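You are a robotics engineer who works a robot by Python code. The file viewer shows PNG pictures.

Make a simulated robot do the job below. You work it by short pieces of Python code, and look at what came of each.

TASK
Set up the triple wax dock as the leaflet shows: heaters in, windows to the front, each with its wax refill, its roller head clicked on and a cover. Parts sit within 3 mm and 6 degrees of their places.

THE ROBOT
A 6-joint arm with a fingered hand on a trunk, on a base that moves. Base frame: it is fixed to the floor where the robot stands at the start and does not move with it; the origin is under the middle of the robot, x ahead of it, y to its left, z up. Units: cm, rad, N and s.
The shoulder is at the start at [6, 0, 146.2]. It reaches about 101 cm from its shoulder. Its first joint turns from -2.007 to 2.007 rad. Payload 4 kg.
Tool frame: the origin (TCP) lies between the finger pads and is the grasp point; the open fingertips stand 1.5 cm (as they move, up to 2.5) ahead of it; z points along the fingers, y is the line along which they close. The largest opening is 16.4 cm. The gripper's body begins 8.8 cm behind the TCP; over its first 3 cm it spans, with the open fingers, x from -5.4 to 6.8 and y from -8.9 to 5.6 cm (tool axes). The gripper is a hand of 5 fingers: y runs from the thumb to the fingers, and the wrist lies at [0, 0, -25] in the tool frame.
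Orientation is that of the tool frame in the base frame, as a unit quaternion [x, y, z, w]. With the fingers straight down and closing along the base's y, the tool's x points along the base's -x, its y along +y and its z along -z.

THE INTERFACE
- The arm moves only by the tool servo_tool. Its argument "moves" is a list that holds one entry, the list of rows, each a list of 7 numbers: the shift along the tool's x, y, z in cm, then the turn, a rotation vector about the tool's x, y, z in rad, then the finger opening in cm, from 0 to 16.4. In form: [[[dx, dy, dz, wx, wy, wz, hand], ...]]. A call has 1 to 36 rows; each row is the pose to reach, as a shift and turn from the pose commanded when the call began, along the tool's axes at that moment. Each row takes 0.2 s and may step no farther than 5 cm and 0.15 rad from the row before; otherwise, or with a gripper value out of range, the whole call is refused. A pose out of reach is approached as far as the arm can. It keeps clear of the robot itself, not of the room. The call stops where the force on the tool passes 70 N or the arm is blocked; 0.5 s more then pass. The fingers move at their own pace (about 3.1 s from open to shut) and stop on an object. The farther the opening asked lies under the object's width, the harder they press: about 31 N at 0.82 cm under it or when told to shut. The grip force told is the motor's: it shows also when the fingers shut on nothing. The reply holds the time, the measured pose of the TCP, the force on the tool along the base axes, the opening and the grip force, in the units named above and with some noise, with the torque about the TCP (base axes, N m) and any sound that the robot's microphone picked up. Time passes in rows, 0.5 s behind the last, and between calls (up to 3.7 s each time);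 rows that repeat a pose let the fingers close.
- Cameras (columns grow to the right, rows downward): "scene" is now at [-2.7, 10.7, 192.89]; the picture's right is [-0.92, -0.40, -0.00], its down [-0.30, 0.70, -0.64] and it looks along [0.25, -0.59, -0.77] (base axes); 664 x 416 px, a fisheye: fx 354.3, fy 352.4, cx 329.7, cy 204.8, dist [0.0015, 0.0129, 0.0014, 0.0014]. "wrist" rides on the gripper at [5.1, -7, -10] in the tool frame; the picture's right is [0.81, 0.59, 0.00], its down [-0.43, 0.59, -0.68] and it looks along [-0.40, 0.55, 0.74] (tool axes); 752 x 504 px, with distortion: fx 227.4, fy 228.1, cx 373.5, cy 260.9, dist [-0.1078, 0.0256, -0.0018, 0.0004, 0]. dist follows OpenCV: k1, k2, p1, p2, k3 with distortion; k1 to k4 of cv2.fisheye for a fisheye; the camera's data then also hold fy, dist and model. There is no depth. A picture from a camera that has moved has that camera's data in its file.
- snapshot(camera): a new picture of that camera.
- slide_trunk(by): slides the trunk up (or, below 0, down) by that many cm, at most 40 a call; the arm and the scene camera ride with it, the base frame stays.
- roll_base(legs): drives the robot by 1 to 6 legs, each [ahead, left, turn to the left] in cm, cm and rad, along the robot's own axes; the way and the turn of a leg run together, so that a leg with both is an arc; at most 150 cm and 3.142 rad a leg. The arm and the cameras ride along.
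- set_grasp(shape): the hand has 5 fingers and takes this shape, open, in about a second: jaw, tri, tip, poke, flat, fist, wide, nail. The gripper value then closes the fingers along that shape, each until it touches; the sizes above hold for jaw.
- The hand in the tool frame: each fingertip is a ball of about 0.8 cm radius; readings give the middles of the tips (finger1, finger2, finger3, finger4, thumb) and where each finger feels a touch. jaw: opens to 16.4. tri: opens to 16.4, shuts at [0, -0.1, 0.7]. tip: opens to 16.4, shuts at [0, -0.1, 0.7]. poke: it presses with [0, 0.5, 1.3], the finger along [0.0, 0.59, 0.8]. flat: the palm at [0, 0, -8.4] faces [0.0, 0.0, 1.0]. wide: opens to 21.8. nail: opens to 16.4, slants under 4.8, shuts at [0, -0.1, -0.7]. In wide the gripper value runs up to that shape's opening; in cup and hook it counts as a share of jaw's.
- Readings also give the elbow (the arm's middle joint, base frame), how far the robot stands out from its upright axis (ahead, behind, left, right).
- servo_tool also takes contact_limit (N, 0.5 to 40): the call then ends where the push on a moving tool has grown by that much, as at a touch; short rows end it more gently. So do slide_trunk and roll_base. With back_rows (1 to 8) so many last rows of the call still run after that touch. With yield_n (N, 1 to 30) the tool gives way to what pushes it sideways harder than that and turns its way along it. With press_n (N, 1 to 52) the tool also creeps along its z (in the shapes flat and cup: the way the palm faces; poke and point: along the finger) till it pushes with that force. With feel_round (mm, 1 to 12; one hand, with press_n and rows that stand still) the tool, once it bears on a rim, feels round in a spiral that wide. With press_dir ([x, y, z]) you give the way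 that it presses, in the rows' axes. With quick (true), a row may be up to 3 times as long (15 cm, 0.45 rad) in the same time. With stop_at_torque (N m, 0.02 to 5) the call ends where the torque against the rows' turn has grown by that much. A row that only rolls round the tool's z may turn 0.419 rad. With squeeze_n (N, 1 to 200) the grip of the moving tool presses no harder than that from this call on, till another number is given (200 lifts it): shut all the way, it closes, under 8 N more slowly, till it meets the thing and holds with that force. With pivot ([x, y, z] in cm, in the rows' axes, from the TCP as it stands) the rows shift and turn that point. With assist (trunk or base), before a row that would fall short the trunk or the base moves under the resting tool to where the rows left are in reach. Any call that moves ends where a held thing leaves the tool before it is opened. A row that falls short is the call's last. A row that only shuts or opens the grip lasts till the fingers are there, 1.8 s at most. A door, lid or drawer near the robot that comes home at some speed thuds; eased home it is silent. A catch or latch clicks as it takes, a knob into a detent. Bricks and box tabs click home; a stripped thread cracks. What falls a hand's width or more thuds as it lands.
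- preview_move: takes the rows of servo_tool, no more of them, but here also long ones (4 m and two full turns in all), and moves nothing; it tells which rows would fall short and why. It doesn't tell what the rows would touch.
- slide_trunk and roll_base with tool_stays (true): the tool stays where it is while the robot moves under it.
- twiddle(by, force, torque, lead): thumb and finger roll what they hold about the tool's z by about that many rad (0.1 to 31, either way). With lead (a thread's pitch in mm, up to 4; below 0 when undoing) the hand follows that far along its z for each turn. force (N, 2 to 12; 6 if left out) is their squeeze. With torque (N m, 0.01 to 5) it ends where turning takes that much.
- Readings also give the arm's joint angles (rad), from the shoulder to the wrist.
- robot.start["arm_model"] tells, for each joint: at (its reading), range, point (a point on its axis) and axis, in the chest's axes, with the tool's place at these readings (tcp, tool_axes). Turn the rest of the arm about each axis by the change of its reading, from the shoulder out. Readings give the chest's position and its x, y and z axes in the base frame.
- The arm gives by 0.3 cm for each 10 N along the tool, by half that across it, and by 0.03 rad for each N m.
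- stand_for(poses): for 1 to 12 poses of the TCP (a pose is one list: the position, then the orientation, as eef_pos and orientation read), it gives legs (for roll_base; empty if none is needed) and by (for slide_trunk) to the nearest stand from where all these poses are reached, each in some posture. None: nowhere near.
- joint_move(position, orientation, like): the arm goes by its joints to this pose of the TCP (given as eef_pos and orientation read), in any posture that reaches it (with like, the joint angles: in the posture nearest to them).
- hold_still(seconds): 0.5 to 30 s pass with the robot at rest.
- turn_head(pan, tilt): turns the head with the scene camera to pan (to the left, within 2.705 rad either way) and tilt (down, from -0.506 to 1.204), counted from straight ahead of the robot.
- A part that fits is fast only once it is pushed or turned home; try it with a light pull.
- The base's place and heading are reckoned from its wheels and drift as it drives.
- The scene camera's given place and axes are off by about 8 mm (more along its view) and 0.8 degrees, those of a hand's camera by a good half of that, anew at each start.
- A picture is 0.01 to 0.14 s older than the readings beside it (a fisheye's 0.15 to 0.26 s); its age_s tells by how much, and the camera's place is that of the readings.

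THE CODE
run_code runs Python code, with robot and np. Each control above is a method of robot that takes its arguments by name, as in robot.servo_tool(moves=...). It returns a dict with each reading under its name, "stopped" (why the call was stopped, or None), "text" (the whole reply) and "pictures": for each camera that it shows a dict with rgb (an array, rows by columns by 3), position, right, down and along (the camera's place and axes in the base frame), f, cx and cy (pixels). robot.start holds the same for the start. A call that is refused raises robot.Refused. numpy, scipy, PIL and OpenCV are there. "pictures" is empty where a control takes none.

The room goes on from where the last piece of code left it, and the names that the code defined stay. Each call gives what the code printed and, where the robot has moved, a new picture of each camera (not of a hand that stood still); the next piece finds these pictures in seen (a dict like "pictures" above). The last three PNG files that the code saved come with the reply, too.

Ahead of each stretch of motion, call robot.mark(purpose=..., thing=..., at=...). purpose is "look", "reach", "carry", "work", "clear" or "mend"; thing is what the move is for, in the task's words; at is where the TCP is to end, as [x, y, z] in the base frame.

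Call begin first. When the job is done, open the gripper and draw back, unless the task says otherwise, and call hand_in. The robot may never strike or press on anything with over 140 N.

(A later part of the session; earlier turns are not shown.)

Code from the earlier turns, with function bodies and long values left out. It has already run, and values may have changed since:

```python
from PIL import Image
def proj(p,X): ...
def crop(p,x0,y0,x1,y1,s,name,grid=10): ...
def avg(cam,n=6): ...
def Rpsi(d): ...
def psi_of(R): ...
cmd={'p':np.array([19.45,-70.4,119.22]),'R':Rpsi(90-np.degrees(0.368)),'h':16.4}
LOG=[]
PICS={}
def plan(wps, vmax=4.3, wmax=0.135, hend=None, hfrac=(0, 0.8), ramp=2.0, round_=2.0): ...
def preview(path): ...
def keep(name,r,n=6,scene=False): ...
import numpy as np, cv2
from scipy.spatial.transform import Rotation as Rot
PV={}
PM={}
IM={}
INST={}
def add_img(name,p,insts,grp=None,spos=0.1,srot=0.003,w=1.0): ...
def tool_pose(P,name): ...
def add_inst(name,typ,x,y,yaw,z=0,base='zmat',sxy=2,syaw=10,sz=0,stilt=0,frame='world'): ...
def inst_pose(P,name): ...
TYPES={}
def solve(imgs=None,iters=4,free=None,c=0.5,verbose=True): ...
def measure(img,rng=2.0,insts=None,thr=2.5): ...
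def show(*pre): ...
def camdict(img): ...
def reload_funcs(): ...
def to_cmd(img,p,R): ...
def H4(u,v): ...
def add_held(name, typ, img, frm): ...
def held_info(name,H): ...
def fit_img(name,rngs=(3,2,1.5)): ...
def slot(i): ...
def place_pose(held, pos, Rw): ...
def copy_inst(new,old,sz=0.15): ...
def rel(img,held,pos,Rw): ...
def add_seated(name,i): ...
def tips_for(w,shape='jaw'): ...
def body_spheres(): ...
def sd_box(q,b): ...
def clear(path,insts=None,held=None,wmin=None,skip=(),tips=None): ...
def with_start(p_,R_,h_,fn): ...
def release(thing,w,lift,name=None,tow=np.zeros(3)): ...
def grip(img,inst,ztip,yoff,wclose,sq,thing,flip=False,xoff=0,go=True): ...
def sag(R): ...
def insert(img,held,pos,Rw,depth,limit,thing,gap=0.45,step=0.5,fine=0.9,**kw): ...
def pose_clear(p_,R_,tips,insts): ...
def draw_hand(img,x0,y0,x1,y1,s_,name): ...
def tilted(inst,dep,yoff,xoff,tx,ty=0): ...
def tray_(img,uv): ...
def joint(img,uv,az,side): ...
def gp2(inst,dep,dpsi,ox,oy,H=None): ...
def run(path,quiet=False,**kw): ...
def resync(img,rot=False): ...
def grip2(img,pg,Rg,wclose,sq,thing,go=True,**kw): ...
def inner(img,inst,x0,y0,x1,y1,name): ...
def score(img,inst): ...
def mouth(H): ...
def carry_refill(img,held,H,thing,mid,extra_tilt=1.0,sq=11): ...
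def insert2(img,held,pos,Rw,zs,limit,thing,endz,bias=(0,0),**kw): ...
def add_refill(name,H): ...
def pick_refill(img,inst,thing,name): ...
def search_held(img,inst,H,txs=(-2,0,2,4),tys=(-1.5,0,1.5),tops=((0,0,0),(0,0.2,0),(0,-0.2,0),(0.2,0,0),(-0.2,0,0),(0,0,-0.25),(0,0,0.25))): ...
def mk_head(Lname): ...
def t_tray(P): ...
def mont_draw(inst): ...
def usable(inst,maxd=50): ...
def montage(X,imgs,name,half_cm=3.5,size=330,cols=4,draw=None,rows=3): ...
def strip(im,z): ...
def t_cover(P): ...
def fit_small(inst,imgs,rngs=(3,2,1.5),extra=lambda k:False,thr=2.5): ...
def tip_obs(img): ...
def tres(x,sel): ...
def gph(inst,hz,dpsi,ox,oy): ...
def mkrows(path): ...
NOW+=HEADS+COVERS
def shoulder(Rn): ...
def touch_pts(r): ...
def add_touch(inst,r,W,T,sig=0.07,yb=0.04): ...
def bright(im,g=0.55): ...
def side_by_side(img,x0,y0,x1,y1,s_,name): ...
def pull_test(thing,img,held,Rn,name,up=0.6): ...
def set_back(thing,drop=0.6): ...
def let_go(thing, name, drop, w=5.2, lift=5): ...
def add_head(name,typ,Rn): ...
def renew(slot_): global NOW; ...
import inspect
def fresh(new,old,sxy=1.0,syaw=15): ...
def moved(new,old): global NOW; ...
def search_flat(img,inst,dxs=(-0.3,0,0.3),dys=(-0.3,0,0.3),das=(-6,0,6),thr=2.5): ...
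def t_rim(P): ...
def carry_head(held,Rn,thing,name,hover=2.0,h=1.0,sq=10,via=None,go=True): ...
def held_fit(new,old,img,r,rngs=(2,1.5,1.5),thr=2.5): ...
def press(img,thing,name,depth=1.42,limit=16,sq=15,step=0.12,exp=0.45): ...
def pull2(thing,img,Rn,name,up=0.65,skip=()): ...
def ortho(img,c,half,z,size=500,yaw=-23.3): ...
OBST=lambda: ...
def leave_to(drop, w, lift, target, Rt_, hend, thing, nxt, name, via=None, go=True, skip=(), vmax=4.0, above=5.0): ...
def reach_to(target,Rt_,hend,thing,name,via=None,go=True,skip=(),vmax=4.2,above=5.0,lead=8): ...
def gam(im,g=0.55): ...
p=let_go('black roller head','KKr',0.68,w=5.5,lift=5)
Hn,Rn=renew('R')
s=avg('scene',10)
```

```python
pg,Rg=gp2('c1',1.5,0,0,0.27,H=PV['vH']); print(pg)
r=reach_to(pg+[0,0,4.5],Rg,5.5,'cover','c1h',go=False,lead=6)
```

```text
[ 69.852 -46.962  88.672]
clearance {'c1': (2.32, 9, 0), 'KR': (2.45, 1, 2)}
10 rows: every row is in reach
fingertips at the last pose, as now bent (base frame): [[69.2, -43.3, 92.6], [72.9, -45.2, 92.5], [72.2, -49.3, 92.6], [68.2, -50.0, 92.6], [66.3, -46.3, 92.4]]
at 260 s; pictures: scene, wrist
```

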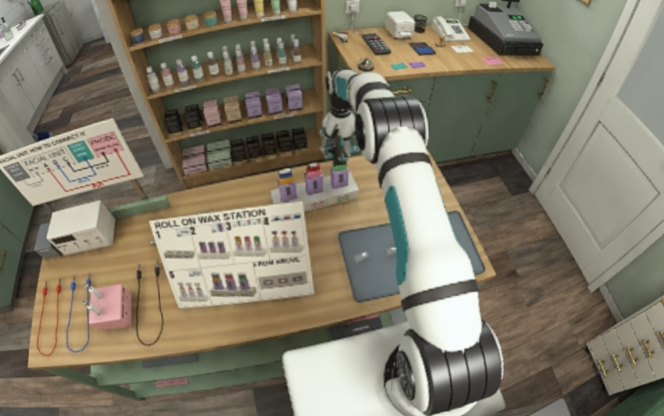

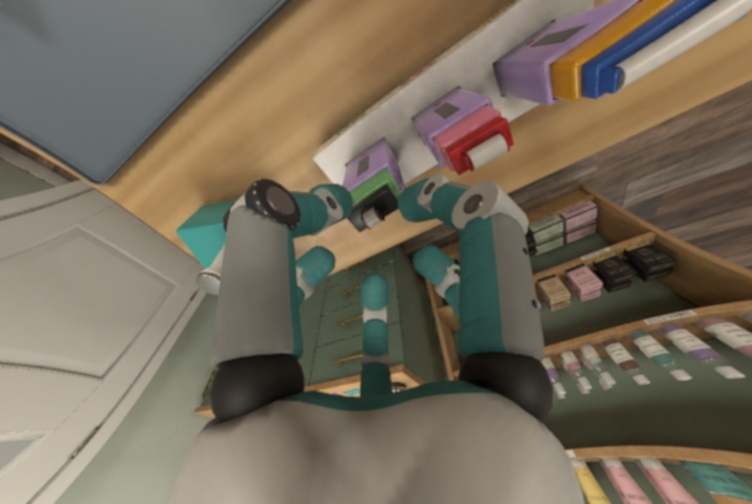

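```python
r=reach_to(pg+[0,0,3.6],Rg,5.52,'cover','c1h',lead=6)
def fit_cov(img,rngs=(3,2,1.5)):
    for rng in rngs:
        measure(img,rng,None,1.5); solve(iters=3,verbose=False)
add_img('c1h',PICS['c1h'],list(NOW)); fit_cov('c1h'); show('c1.','vW','vT','vH'); print(tool_pose(PV,'c1h'))
side_by_side('c1h',310,160,450,300,5,'a.png')
```

```text
clearance {'c1': (1.51, 9, 0), 'KR': (2.43, 1, 2), 'c2': (3.45, 9, 3), 'rimL': (3.73, 9, 0)}
10 rows: every row is in reach
fingertips at the last pose, as now bent (base frame): [[69.2, -43.3, 91.7], [72.9, -45.2, 91.6], [72.2, -49.3, 91.7], [68.2, -50.0, 91.7], [66.3, -46.3, 91.5]]
{'stopped': None, 'time': 262.8, 'eef_pos': [69.53, -46.89, 92.02], 'force': [-0.2, -0.8, 0.6], 'wrist_torque': [0.01, 0.01, -0.03], 'width': 5.52, 'finger_force': 0.0}
 psi -8.76 zaxis [-0.003  0.003 -1.   ]  cmd [ 69.852 -46.962  92.272] psi -8.69 j [0.113, 0.97, 0.0, 1.953, 0.012, 0.218, -0.337]
  fingertips: [[3.39, -1.16, 0.69], [2.14, 2.79, 0.68], [-2.02, 2.87, 0.66], [-3.43, -1.04, 0.58], [-0.01, -3.49, 0.62]]
  joints allow a turn about the tool's z of: [3.316, -2.618]
c1h cam in tool (reading) [  5.042  -7.006 -10.046]  (cmd) [ 5.048 -7.298 -9.828]
c1.0=69.585(0.02) c1.1=-46.915(0.02) c1.3=-8.730(0.19)
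vW=4.422(0.01)
vT=2.224(0.01)
vH=3.078(0.01)
(array([[ 0.152,  0.988, -0.001],
       [ 0.988, -0.152,  0.002],
       [ 0.002, -0.001, -1.   ]]), array([ 69.558, -47.035,  92.033]))
at 263 s; pictures: scene, wrist, a.png
```

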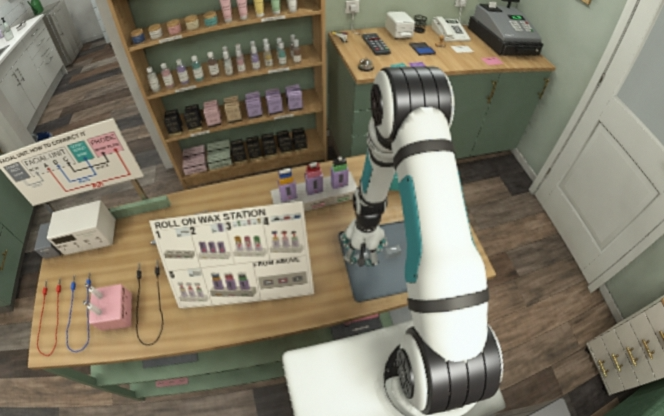

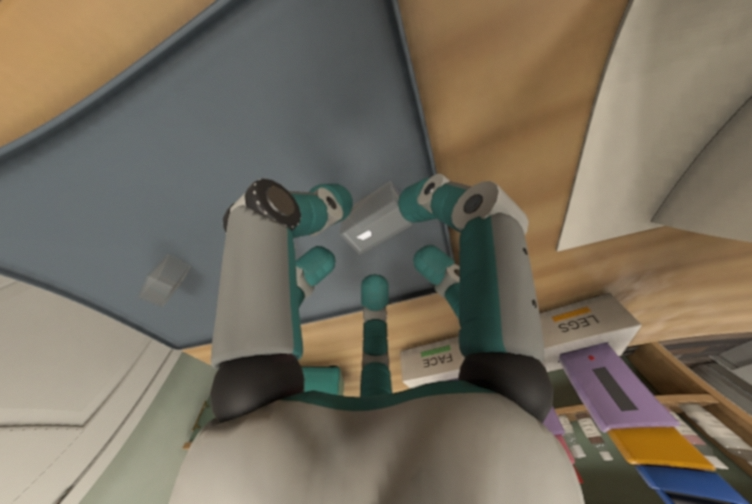

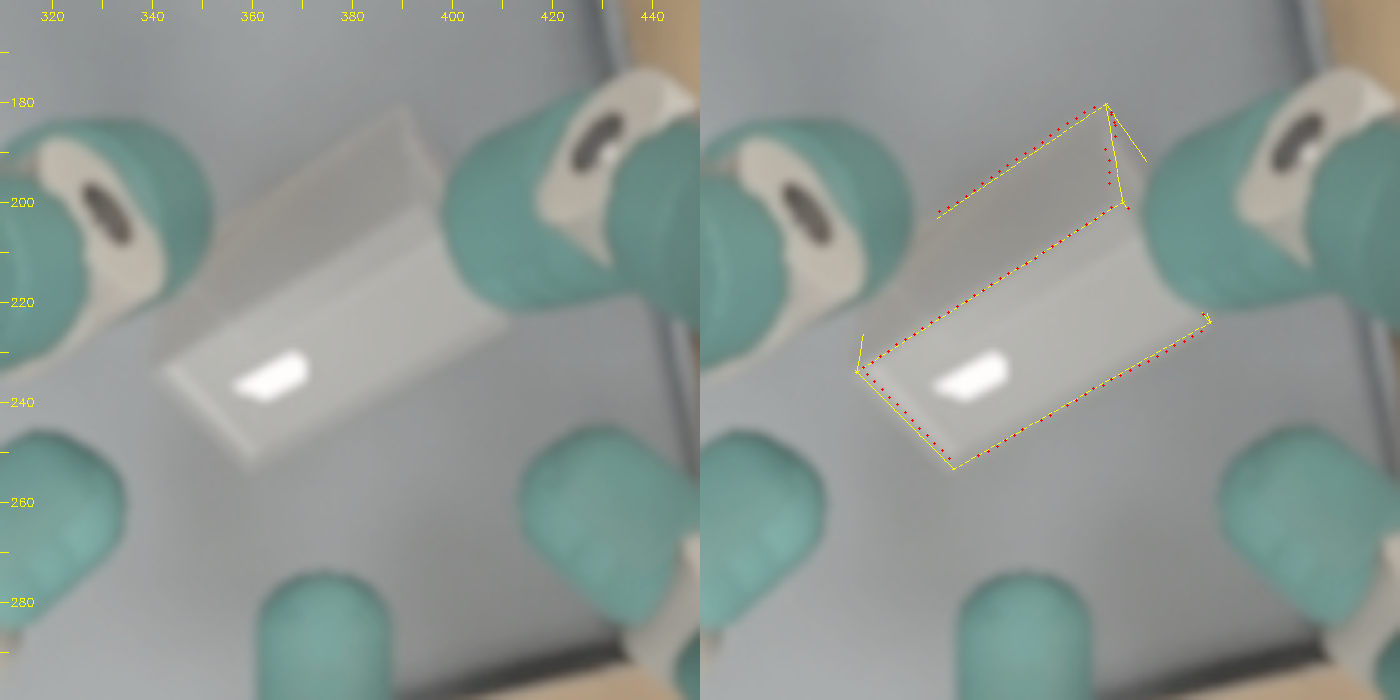

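```python
def sink_to(img,pg,Rg,thing,name,frac=0.75):
    pc,Rc=to_cmd(img,pg,Rg); pc=pg+(pc-pg)*frac
    path=plan([(pc+[0,0,1.8],Rc),(pc,Rc)],vmax=1.6)
    clear([(q[0]+pg-pc,q[1],q[2]) for q in path],OBST())
    robot.mark(purpose='reach',thing=thing,at=pg.tolist())
    r=run(path); keep(name,r); return r
pg,Rg=gp2('c1',1.5,0,0,0.27,H=PV['vH'])
r=sink_to('c1h',pg,Rg,'cover','c1d')
add_img('c1d',PICS['c1d'],list(NOW)); fit_cov('c1d'); show('c1.','vW','vT','vH')
Rt,tt=tool_pose(PV,'c1d'); Ro,to=inst_pose(PV,'c1'); print((tt-to)@Ro, psi_of(Rt),Rt[:,2])
side_by_side('c1d',310,170,450,310,5,'a.png')
```

```text
clearance {'c1': (0.31, 2, 0), 'tray': (0.55, 3), 'rimL': (0.65, 3, 0), 'c2': (1.76, 3, 3)}
{'stopped': None, 'time': 263.8, 'eef_pos': [69.97, -46.82, 88.84], 'force': [-0.6, -0.7, 0.4], 'wrist_torque': [0.0, 0.04, 0.0], 'width': 5.52, 'finger_force': 0.0}
 psi -8.76 zaxis [ 0.003 -0.003 -1.   ]  cmd [ 70.072 -46.902  88.848] psi -8.67 j [0.105, 1.059, 0.0, 1.895, 0.0, 0.182, -0.319]
  fingertips: [[3.39, -1.16, 0.69], [2.14, 2.79, 0.68], [-2.02, 2.87, 0.66], [-3.43, -1.04, 0.58], [-0.01, -3.49, 0.62]]
  joints allow a turn about the tool's z of: [3.316, -2.618]
c1d cam in tool (reading) [ 5.098 -7.033 -9.975]  (cmd) [ 5.185 -7.155 -9.95 ]
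c1.0=69.583(0.02) c1.1=-46.915(0.02) c1.3=-8.798(0.18)
vW=4.429(0.01)
vT=2.229(0.01)
vH=3.085(0.01)
[-0.087  0.374  2.297] -8.777144817982348 [ 0.004 -0.006 -1.   ]
at 264 s; pictures: scene, wrist, a.png
```

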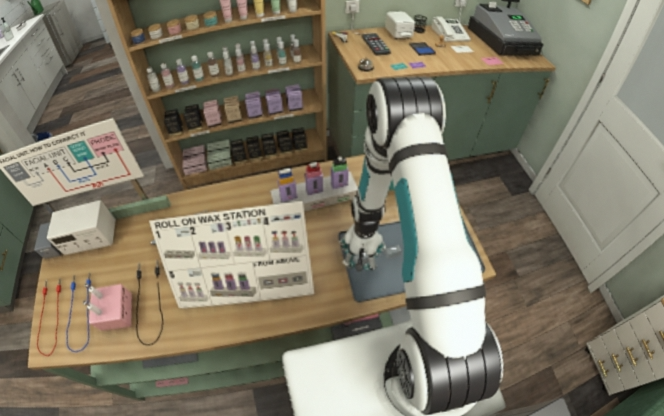

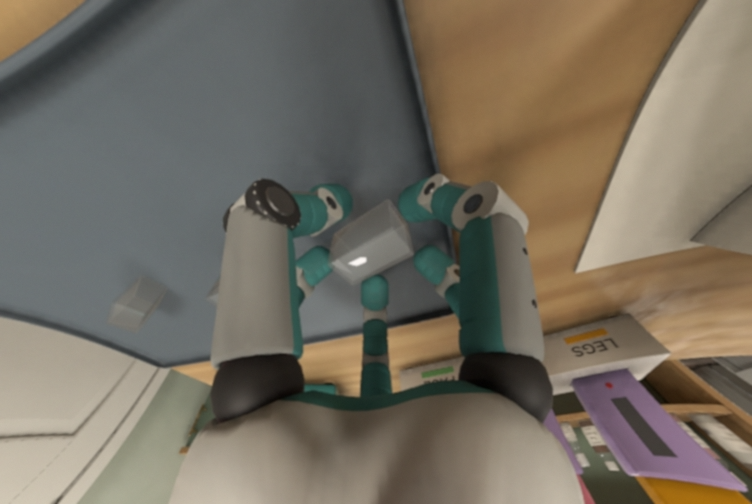

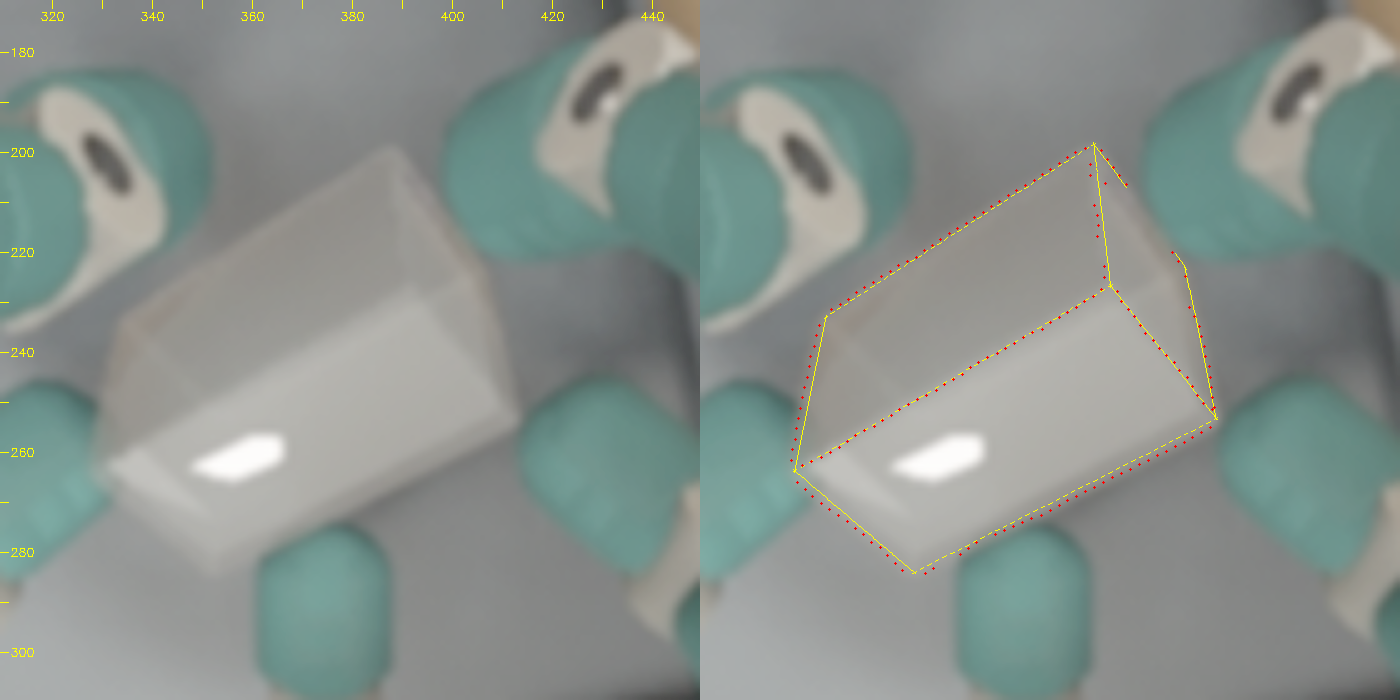

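```python
robot.mark(purpose='reach',thing='cover',at=tt.tolist())
r=run([(cmd['p'],cmd['R'],1.8)],squeeze_n=8); p=keep('c1g',r)
Image.fromarray(bright(np.hstack([crop(PICS['c1d'],315,185,430,295,7,None),crop(p,315,185,430,295,7,None)]))).save('a.png')
```

```text
{'stopped': None, 'time': 265.1, 'eef_pos': [69.95, -46.8, 88.87], 'force': [-0.3, 0.0, 0.4], 'wrist_torque': [-0.03, -0.01, 0.02], 'width': 3.85, 'finger_force': 8.2}
 psi -8.76 zaxis [ 0.003 -0.003 -1.   ]  cmd [ 70.072 -46.902  88.848] psi -8.67 j [0.105, 1.058, 0.0, 1.895, 0.002, 0.182, -0.319]
  mean force: [0.01, 0.15, 0.08]
  fingertips: [[2.82, -0.85, 0.59], [1.1, 1.67, 0.44], [-1.18, 1.67, 0.32], [-2.89, -0.81, 0.57], [-0.07, -2.14, 0.37]]
  touch: [[2.28, -0.79, 0.63], [1.04, 1.01, 0.44], [-1.12, 0.99, 0.39], [-2.29, -0.83, 0.63], [-0.05, -1.43, 0.29]]
  joints allow a turn about the tool's z of: [3.316, -2.618]
c1g cam in tool (reading) [ 5.088 -7.031 -9.975]  (cmd) [ 5.192 -7.176 -9.98 ]
at 265 s; pictures: scene, wrist, a.png
```

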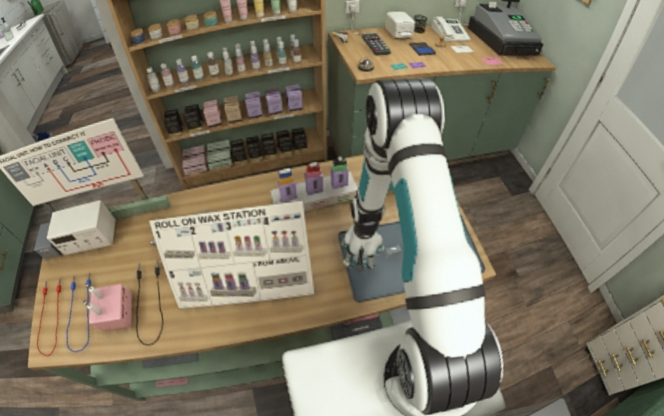

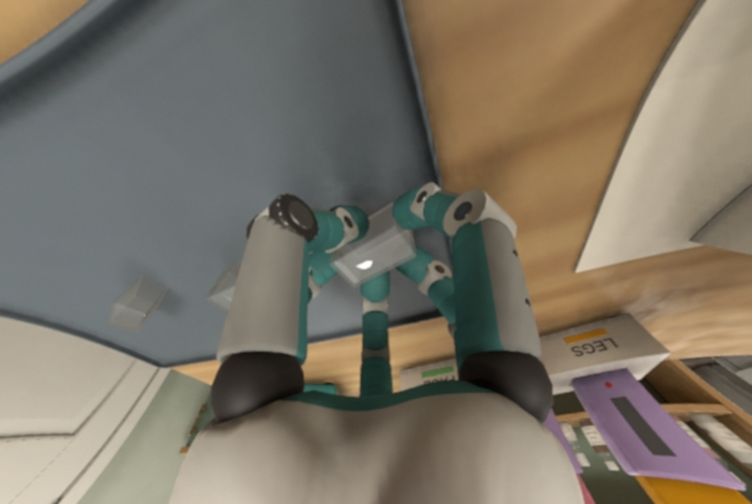

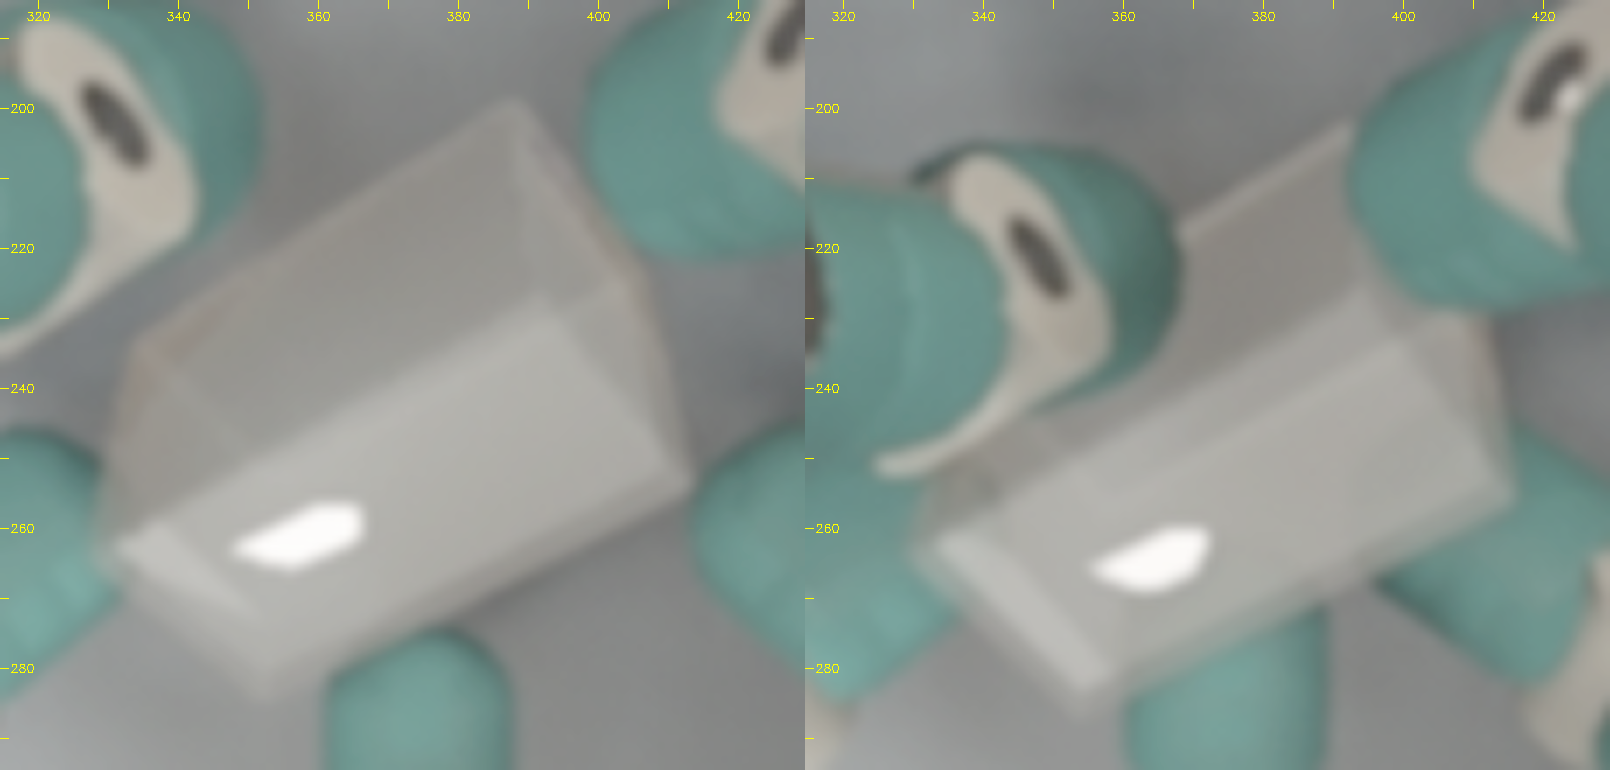

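```python
from scipy.optimize import least_squares
def tool_cam(img):
    p=dict(camdict(img)); R,t=tool_pose(PV,img)
    p['position']=R.T@(p['position']-t)
    for k in('right','down','along'): p[k]=R.T@p[k]
    return p
CE={'bf':((-1,-1,0),(1,-1,0)),'tb':((-1,1,1),(1,1,1)),'tl':((1,-1,1),(1,1,1)),'vr':((-1,1,0),(-1,1,1)),'vl':((1,-1,0),(1,-1,1)),'br':((-1,-1,0),(-1,1,0)),'tf':((-1,-1,1),(1,-1,1)),'tr':((-1,-1,1),(-1,1,1)),'vf':((-1,-1,0),(-1,-1,1))}
def cpose(v):  # same convention as the held instances
    for i in range(6): PV['_c.%d'%i]=v[i]
    return inst_pose(PV,'_c')
add_inst('_c','cover',0,0,0,z=0,sxy=0,sz=0,syaw=0,stilt=0,frame='tool')
def cpts(v,dims,e,ts):
    R,t=cpose(v); a_,b_=[np.array(q)*[dims[0]/2,dims[1]/2,dims[2]] for q in CE[e]]
    return (a_+np.outer(ts,b_-a_))@R.T+t
def profile(img,cam,v,dims,e,t0,t1,ss=np.arange(-5,5.01,0.25)):
    uv=proj(cam,cpts(v,dims,e,np.linspace(t0,t1,12))); d_=uv[-1]-uv[0]; d_/=np.linalg.norm(d_); n=np.array([-d_[1],d_[0]])
    c=proj(cam,cpose(v)[1][None]+cpose(v)[0][:,2]*dims[2]/2)[0]
    if (uv.mean(0)-c)@n<0: n=-n
    P_=(uv[:,None,:]+ss[None,:,None]*n).astype(np.float32)
    im=PICS[img]['rgb'].astype(np.float32); pr=cv2.remap(im,P_[...,0],P_[...,1],cv2.INTER_CUBIC).mean(0)
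    return ss,pr,uv.mean(0),n
import PIL.ImageDraw as ID
def plot_profiles(items,name):
    W_,H_=260,170; cols=6; rows=(len(items)+cols-1)//cols; I_=Image.new('RGB',(W_*cols,H_*rows),'white'); D_=ID.Draw(I_)
    for k,(lab,ss,pr) in enumerate(items):
        x0,y0=(k%cols)*W_,(k//cols)*H_; lo,hi=pr.min()-2,pr.max()+2
        for s_ in range(-5,6): X=x0+10+(s_+5)/10*(W_-20); D_.line([X,y0+12,X,y0+H_-4],fill=(0,0,0) if s_==0 else (220,220,220))
        for c_,col in enumerate(['red','green','blue']): D_.line([(x0+10+(s_+5)/10*(W_-20),y0+H_-4-(q-lo)/(hi-lo)*(H_-18)) for s_,q in zip(ss,pr[:,c_])],fill=col)
        D_.text((x0+12,y0),'%s  %.0f-%.0f'%(lab,lo,hi),fill='black')
    I_.save(name)
def from_world(img,inst):
    R,t=tool_pose(PV,img); Ro,to=inst_pose(PV,inst); q=R.T@(to-t)
    f=lambda a_:Rot.from_matrix(cpose(np.r_[q,a_])[0].T@R.T@Ro).as_rotvec()
    return np.r_[q,least_squares(f,[0,0,0]).x]
dims=np.array([4.52,2.34,3.1]); camT=tool_cam('c1d'); vd=from_world('c1d','c1'); print(vd)
vg=vd+[0.1,0.2,0,0,1,0]
SEGd=[('bf',.05,.45),('bf',.5,.95),('tb',.05,.4),('tb',.75,.95),('tl',.3,.9),('vr',.1,.9),('vl',.1,.55),('br',.1,.9),('tf',.1,.45),('tf',.5,.85),('tr',.15,.85),('vf',.1,.9)]
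SEGg=[('bf',.08,.22),('bf',.22,.36),('tb',.05,.25),('tb',.5,.68),('tb',.78,.95),('tl',.35,.9),('vr',.3,.6),('vr',.7,.95),('vl',.75,.95),('tf',.1,.45),('tf',.5,.85),('tr',.15,.85)]
items=[]
for img,v,S_ in(('c1d',vd,SEGd),('c1g',vg,SEGg)):
    for e,t0,t1 in S_:
        ss,pr,uv,n=profile(img,camT,v,dims,e,t0,t1); items.append(('%s %s %.2f'%(img,e,t0),ss,pr))
plot_profiles(items,'a.png')
def draw_cov(img,cam,v,dims,name=None,box_=(315,180,430,300),s_=7):
    c=np.ascontiguousarray(bright(crop(PICS[img],*box_,s_,None)))
    for e in CE:
        uv=(proj(cam,cpts(v,dims,e,np.linspace(0,1,25)))-box_[:2]+.5)*s_
        for q in uv: cv2.circle(c,(int(q[0]),int(q[1])),1,(255,255,0),-1)
    if name: Image.fromarray(c).save(name)
    return c
Image.fromarray(np.hstack([draw_cov('c1d',camT,vd,dims),draw_cov('c1g',camT,vg,dims)])).save('b.png')
```

```text
[-0.074 -0.385  2.296 -0.02  -0.256  0.329]
at 265 s; pictures: a.png, b.png
```

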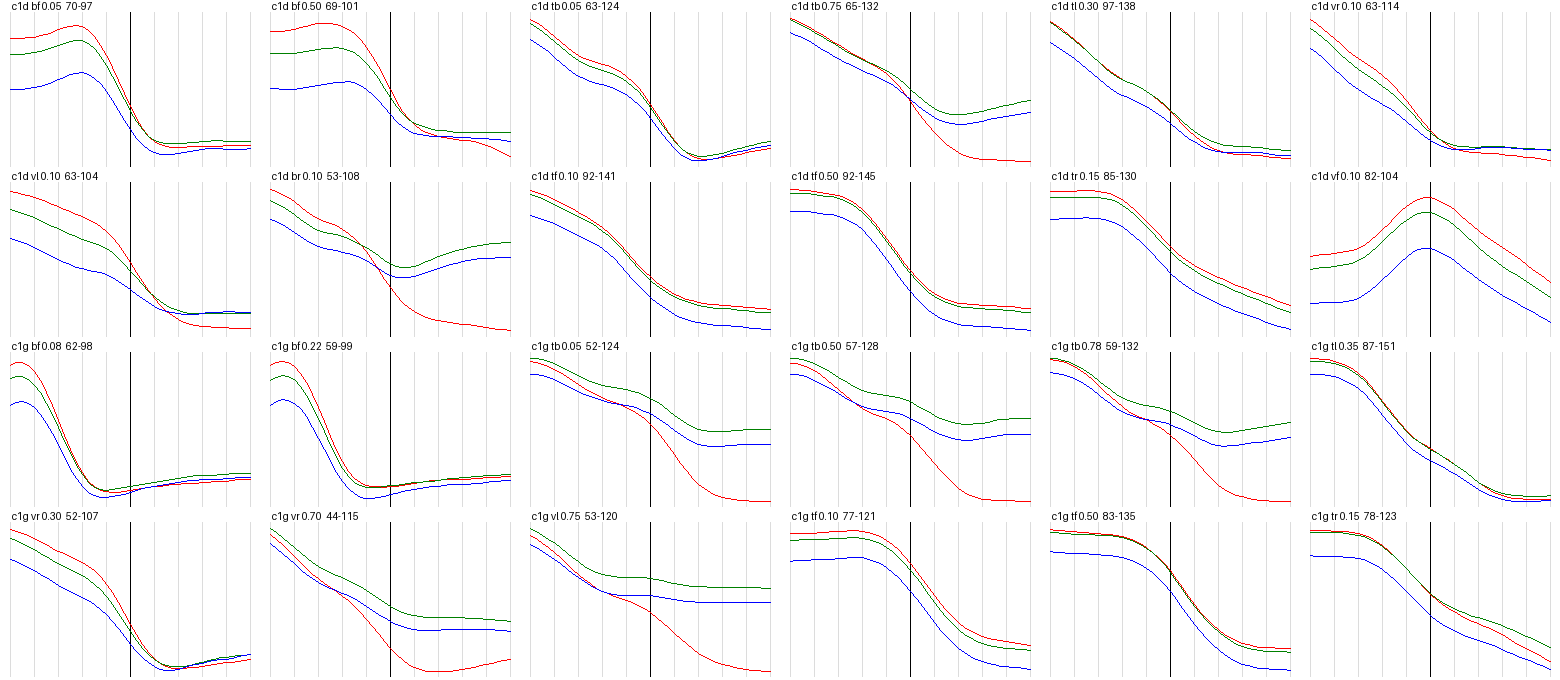

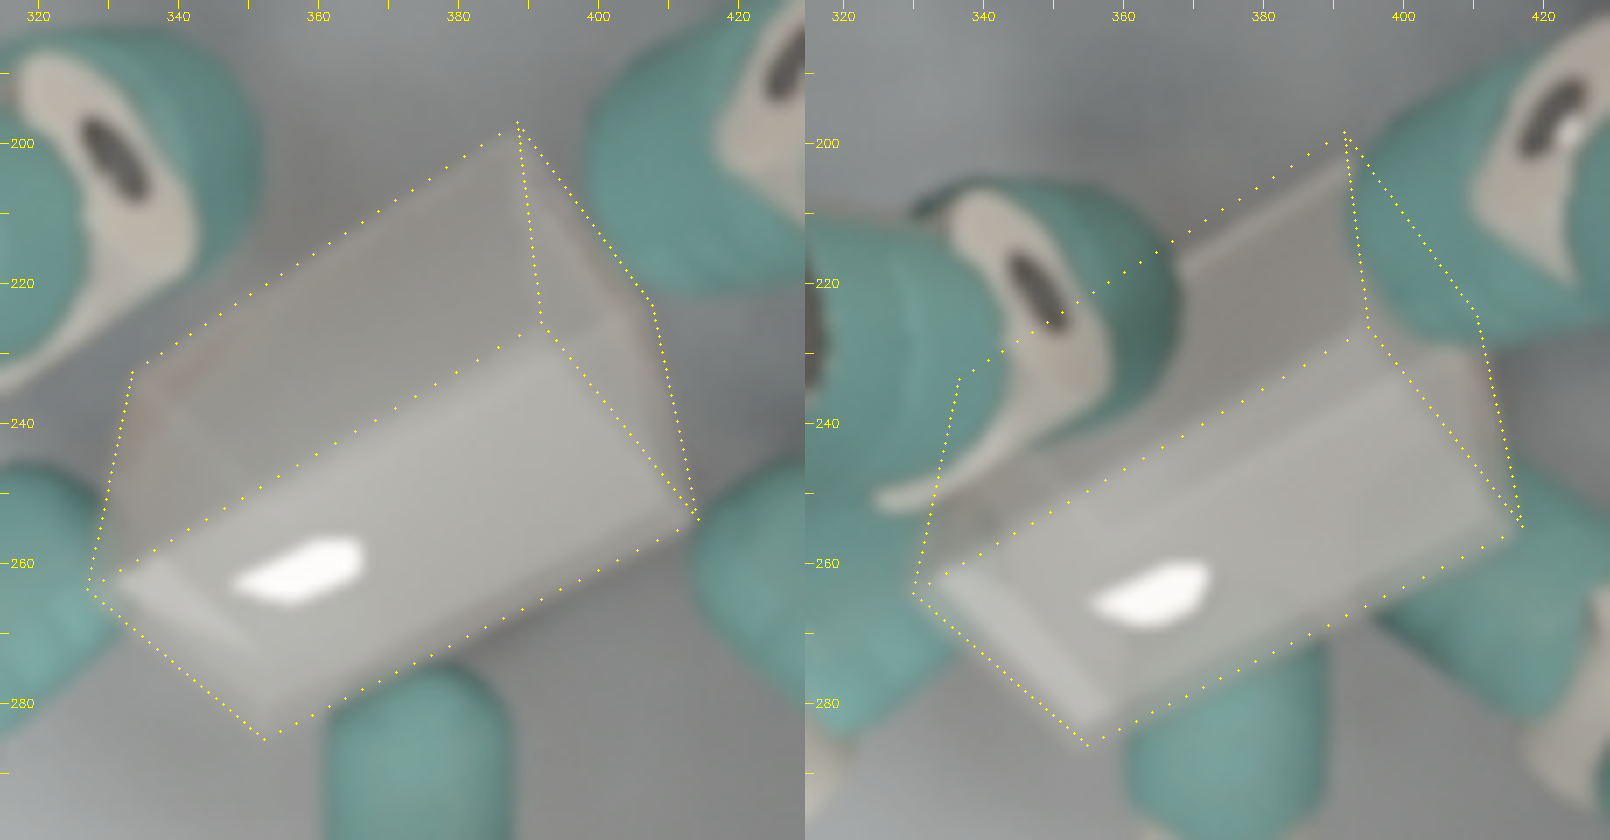

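```python
from scipy.ndimage import gaussian_filter1d
def edge_s(ss,pr,outer=True,win=(-3.6,3.6),w=(1,0,0),sign=-1):
    g=sign*np.gradient(gaussian_filter1d(pr@np.array(w,float),1.2),ss); m=(ss>=win[0])&(ss<=win[1]); pk=g[m].max()
    idx=[i for i in range(1,len(ss)-1) if m[i] and g[i]>=g[i-1] and g[i]>=g[i+1] and g[i]>0.45*pk]
    if not idx: return None
    i=idx[-1] if outer else max(idx,key=lambda i:g[i]); den=g[i-1]-2*g[i]+g[i+1]
    return ss[i]+(0.25*0.5*(g[i-1]-g[i+1])/den if den else 0)
def cov_obs(img,v,S_,dims,cam=None,win=(-3.6,3.6)):
    cam=cam or camT; out=[]
    for q in S_:
        e,t0,t1=q[:3]; kw=q[3] if len(q)>3 else {}
        ss,pr,uv,n=profile(img,cam,v,dims,e,t0,t1); s_=edge_s(ss,pr,**{**dict(outer=e not in('tf','tr'),win=win),**kw})
        if s_ is not None: out.append((e,(t0+t1)/2,uv+n*s_,n,s_))
    return out
def cov_res(obs,v,dims,bias,cam=None):
    out=[]
    for e,t_,uv,n,_ in obs:
        q=proj(cam or camT,cpts(v,dims,e,np.array([t_-0.1,t_+0.1,t_]))); d_=q[1]-q[0]; d_/=np.linalg.norm(d_); nn=np.array([-d_[1],d_[0]]); nn*=np.sign(nn@n)
        out.append((uv-q[2])@nn-bias.get(e,0))
    return np.array(out)
def touch_res(r,v,yb=0.04):
    R,t=cpose(v); q=[R.T@(np.array(u)+[0,yb,0]-t) for u in touch_pts(r)]
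    return np.array([(q[0][0]+q[3][0])/2/0.05,((q[1][1]+q[2][1])/2+q[4][1])/2/0.05,(q[1][1]-q[2][1])/0.1])
SEGd=[s_ for s_ in SEGd if s_[0]!='vf']
od=cov_obs('c1d',vd,SEGd,dims); og=cov_obs('c1g',vg,SEGg,dims)
print([(o[0],round(o[4],2)) for o in od]); print([(o[0],round(o[4],2)) for o in og])
def F(x):
    D_=x[:3]; b={'tf':x[3],'tr':x[4]}; v1=vd+[x[5],x[6],x[7],x[8],0,0]; v2=x[9:15]
    return np.r_[cov_res(od,v1,D_,b)/0.2,cov_res(og,v2,D_,b)/0.2,touch_res(PICS['c1g']['r'],v2),(D_-[4.52,2.36,3.1])/[0.05,0.05,0.15],x[3:5]/0.6,x[5:9]/[0.04,0.04,0.05,0.4]]
sol=least_squares(F,np.r_[dims,0,0,0,0,0,0,vg],loss='soft_l1'); x=sol.x; sd=np.sqrt(np.diag(np.linalg.inv(sol.jac.T@sol.jac)))
print(x.round(2)); print(sd.round(2)); print(sol.fun.round(1))
R_,t_=cpose(x[9:15]); print('bottom',t_,'top',t_+R_[:,2]*x[2])
```

```text
[('bf', np.float64(-0.37)), ('bf', np.float64(-0.17)), ('tb', np.float64(0.34)), ('tb', np.float64(0.1)), ('tl', np.float64(0.24)), ('vr', np.float64(-0.73)), ('vl', np.float64(0.16)), ('br', np.float64(-0.47)), ('tf', np.float64(-0.96)), ('tf', np.float64(-0.65)), ('tr', np.float64(-0.6))]
[('bf', np.float64(-2.93)), ('bf', np.float64(-2.73)), ('tb', np.float64(0.95)), ('tb', np.float64(0.73)), ('tb', np.float64(1.14)), ('tl', np.float64(1.58)), ('vr', np.float64(-0.21)), ('vr', np.float64(-0.57)), ('vl', np.float64(0.96)), ('tf', np.float64(0.62)), ('tf', np.float64(0.48)), ('tr', np.float64(-0.8))]
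[ 4.51  2.34  3.09 -0.64 -0.05 -0.03  0.01 -0.01 -0.31 -0.03 -0.01  2.17 -0.44  5.52 -0.33]
[0.02 0.02 0.03 0.26 0.25 0.02 0.02 0.04 0.26 0.03 0.03 0.05 0.38 0.34 0.41]
[-0.1 -0.   0.4  0.2 -0.3 -1.4  0.   0.3 -0.2  0.5  0.1 -0.5  0.2 -0.2 -1.4  0.7 -0.1  0.1  0.3  0.8 -0.1 -0.5 -0.1 -0.1  0.2 -0.  -0.2 -0.4 -0.1 -1.1 -0.1
 -0.7  0.3 -0.3 -0.8]
bottom [-0.026 -0.011  2.173] top [-0.006 -0.308 -0.899]
at 265 s; pictures: none, as the robot has not moved
```

```python
CD=x[:3].copy(); CB={'tf':x[3],'tr':x[4]}; vC=x[9:15].copy()
def set_held(name,v):
    if name not in INST: add_inst(name,'cover',0,0,0,z=0,sxy=0,sz=0,syaw=0,stilt=0,frame='tool')
    for i in range(6): PV[name+'.%d'%i]=PM[name+'.%d'%i]=float(v[i])
set_held('cv',vC); NOW.remove('c1')
def seat(K):
    # the head's base centre at the refill's shoulder
    R,t=inst_pose(PV,K); Rr,tr=inst_pose(PV,INST[K]['frame'])
    top=t+R[:,2]*PV['kH']; return top-Rr[:,2]*((top-tr)@Rr[:,2]-PV['rH']),Rr,R
def carry_cov(K,name,hover=3.25,go=True,via=None,sq=8):
    pos,Rw,_=seat(K); ph,Rh=place_pose('cv',pos,Rw); p0=cmd['p']; R0=cmd['R']
    pe=ph+Rw[:,2]*hover; Re=sag(Rh); dirn=(pe-p0)*[1,1,0]; dirn/=np.linalg.norm(dirn)
    wps=[(p0+[0,0,6],R0)]+(via or [])+[(pe+[0,0,2.5]-dirn*9,Re),(pe+[0,0,2.2]-dirn*1.0,Re),(pe,Re)]
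    path=plan(wps,vmax=3.6)
    clear(path,OBST(),held='cv',tips=LOG[-1][0]['fingertips'])
    if not preview(path) or not go: return None
    robot.mark(purpose='carry',thing='cover',at=pe.tolist())
    r=run(path,squeeze_n=sq); keep(name,r); return r
carry_cov('KL','c1p',go=False)
```

```text
clearance {'tray': (0.49, 0), 'KL': (0.55, 13, 6), 'rimL': (1.38, 0, 0), 'leaf': (2.3, 7, 5), 'RLx': (2.5, 13, 6), 'c2': (2.51, 0, 3), 'KM': (3.85, 13, 3)}
14 rows: every row is in reach
fingertips at the last pose, as now bent (base frame): [[101.4, -37.4, 106.3], [103.2, -39.8, 106.3], [102.5, -42.0, 106.4], [99.7, -42.9, 106.3], [99.3, -39.7, 106.6]]
at 265 s; pictures: scene, wrist
```

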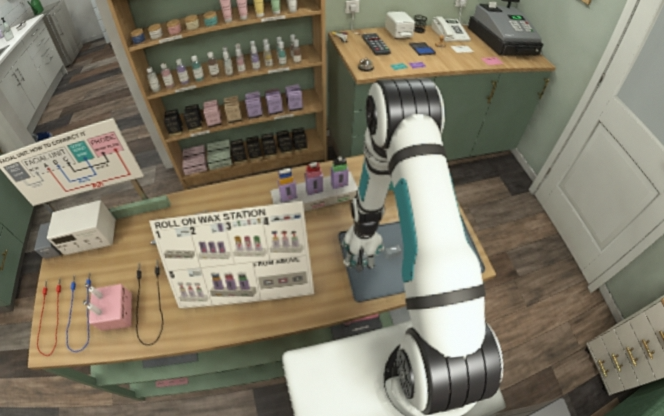

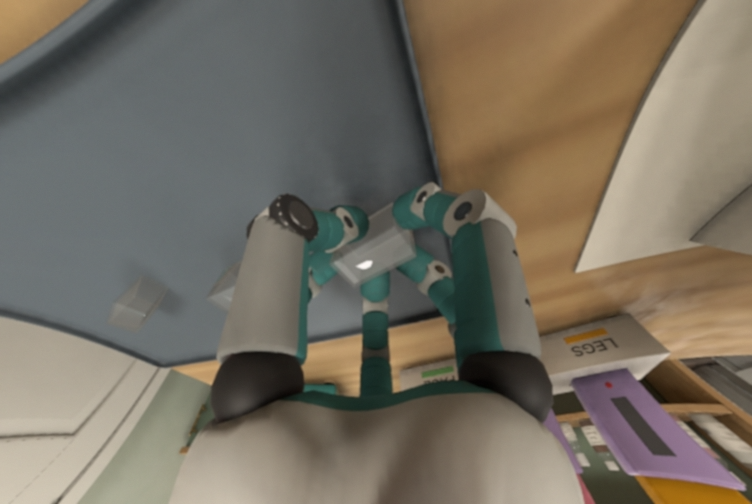

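```python
Rv=Rpsi(-14)
r=carry_cov('KL','c1p',hover=3.4,via=[(np.array([84,-46.5,104.5]),Rv)])
add_img('c1p',PICS['c1p'],list(NOW)); fit_img('c1p',(3,2,1.5))
pos,Rw,Rk=seat('KL'); print(pos); rel('c1p','cv',pos,Rw); show('KL','RLx','HLx')
side_by_side('c1p',310,160,440,310,6,'a.png')
items=[]
for e,t0,t1 in SEGg:
    ss,pr,uv,n=profile('c1p',camT,vC,CD,e,t0,t1); items.append(('%s %.2f'%(e,t0),ss,pr))
for e,t0,t1 in SEGg:
    ss,pr,uv,n=profile('c1g',camT,vC,CD,e,t0,t1); items.append(('g %s %.2f'%(e,t0),ss,pr))
plot_profiles(items,'b.png')
Image.fromarray(np.hstack([draw_cov('c1g',camT,vC,CD),draw_cov('c1p',camT,vC,CD)])).save('c.png')
```

```text
clearance {'tray': (0.49, 0), 'KL': (0.7, 13, 6), 'rimL': (1.38, 0, 0), 'c2': (2.51, 0, 3), 'RLx': (2.65, 13, 6), 'leaf': (3.41, 7, 5), 'KM': (3.96, 13, 3)}
14 rows: every row is in reach
fingertips at the last pose, as now bent (base frame): [[101.4, -37.4, 106.5], [103.2, -39.8, 106.5], [102.5, -42.0, 106.5], [99.7, -42.9, 106.4], [99.3, -39.7, 106.8]]
{'stopped': None, 'time': 268.4, 'eef_pos': [101.32, -40.18, 107.1], 'force': [0.2, -0.3, -0.5], 'wrist_torque': [0.01, -0.04, 0.0], 'width': 3.82, 'finger_force': 8.4}
 psi -17.41 zaxis [-0.085  0.034 -0.996]  cmd [101.456 -40.454 106.974] psi -17.35 j [-0.171, 1.321, 0.0, 0.639, 0.019, 1.267, 0.103]
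  fingertips: [[2.79, -0.89, 0.59], [1.1, 1.67, 0.44], [-1.18, 1.67, 0.32], [-2.89, -0.81, 0.57], [-0.07, -2.14, 0.37]]
  touch: [[2.23, -0.93, 0.59], [1.12, 0.97, 0.38], [-1.13, 0.97, 0.41], [-2.24, -0.81, 0.57], [0.0, -1.37, 0.26]]
  joints allow a turn about the tool's z of: [2.793, -2.967]
c1p cam in tool (reading) [ 5.117 -6.844 -9.889]  (cmd) [ 5.355 -7.055 -9.993]
[101.231 -40.389 101.411]
held underside vs target: offset [-0.231 -0.149  3.461] turn deg [ 0.366 -0.018 -0.117]
KL.0=0.008(0.01) KL.1=-0.014(0.01) KL.2=0.129(0.02) KL.3=-0.426(0.22) KL.4=-0.721(0.27) KL.5=0.008(0.22)
RLx.0=0.002(0.03) RLx.1=-0.008(0.04) RLx.2=-0.013(0.02) RLx.3=-0.141(0.18) RLx.4=-0.057(0.18) RLx.5=0.058(0.16)
HLx.0=-0.064(0.01) HLx.1=0.017(0.01) HLx.2=-0.009(0.01) HLx.3=-0.040(0.10) HLx.4=-0.083(0.07) HLx.5=0.020(0.08)
at 268 s; pictures: scene, wrist, a.png, b.png, c.png
```

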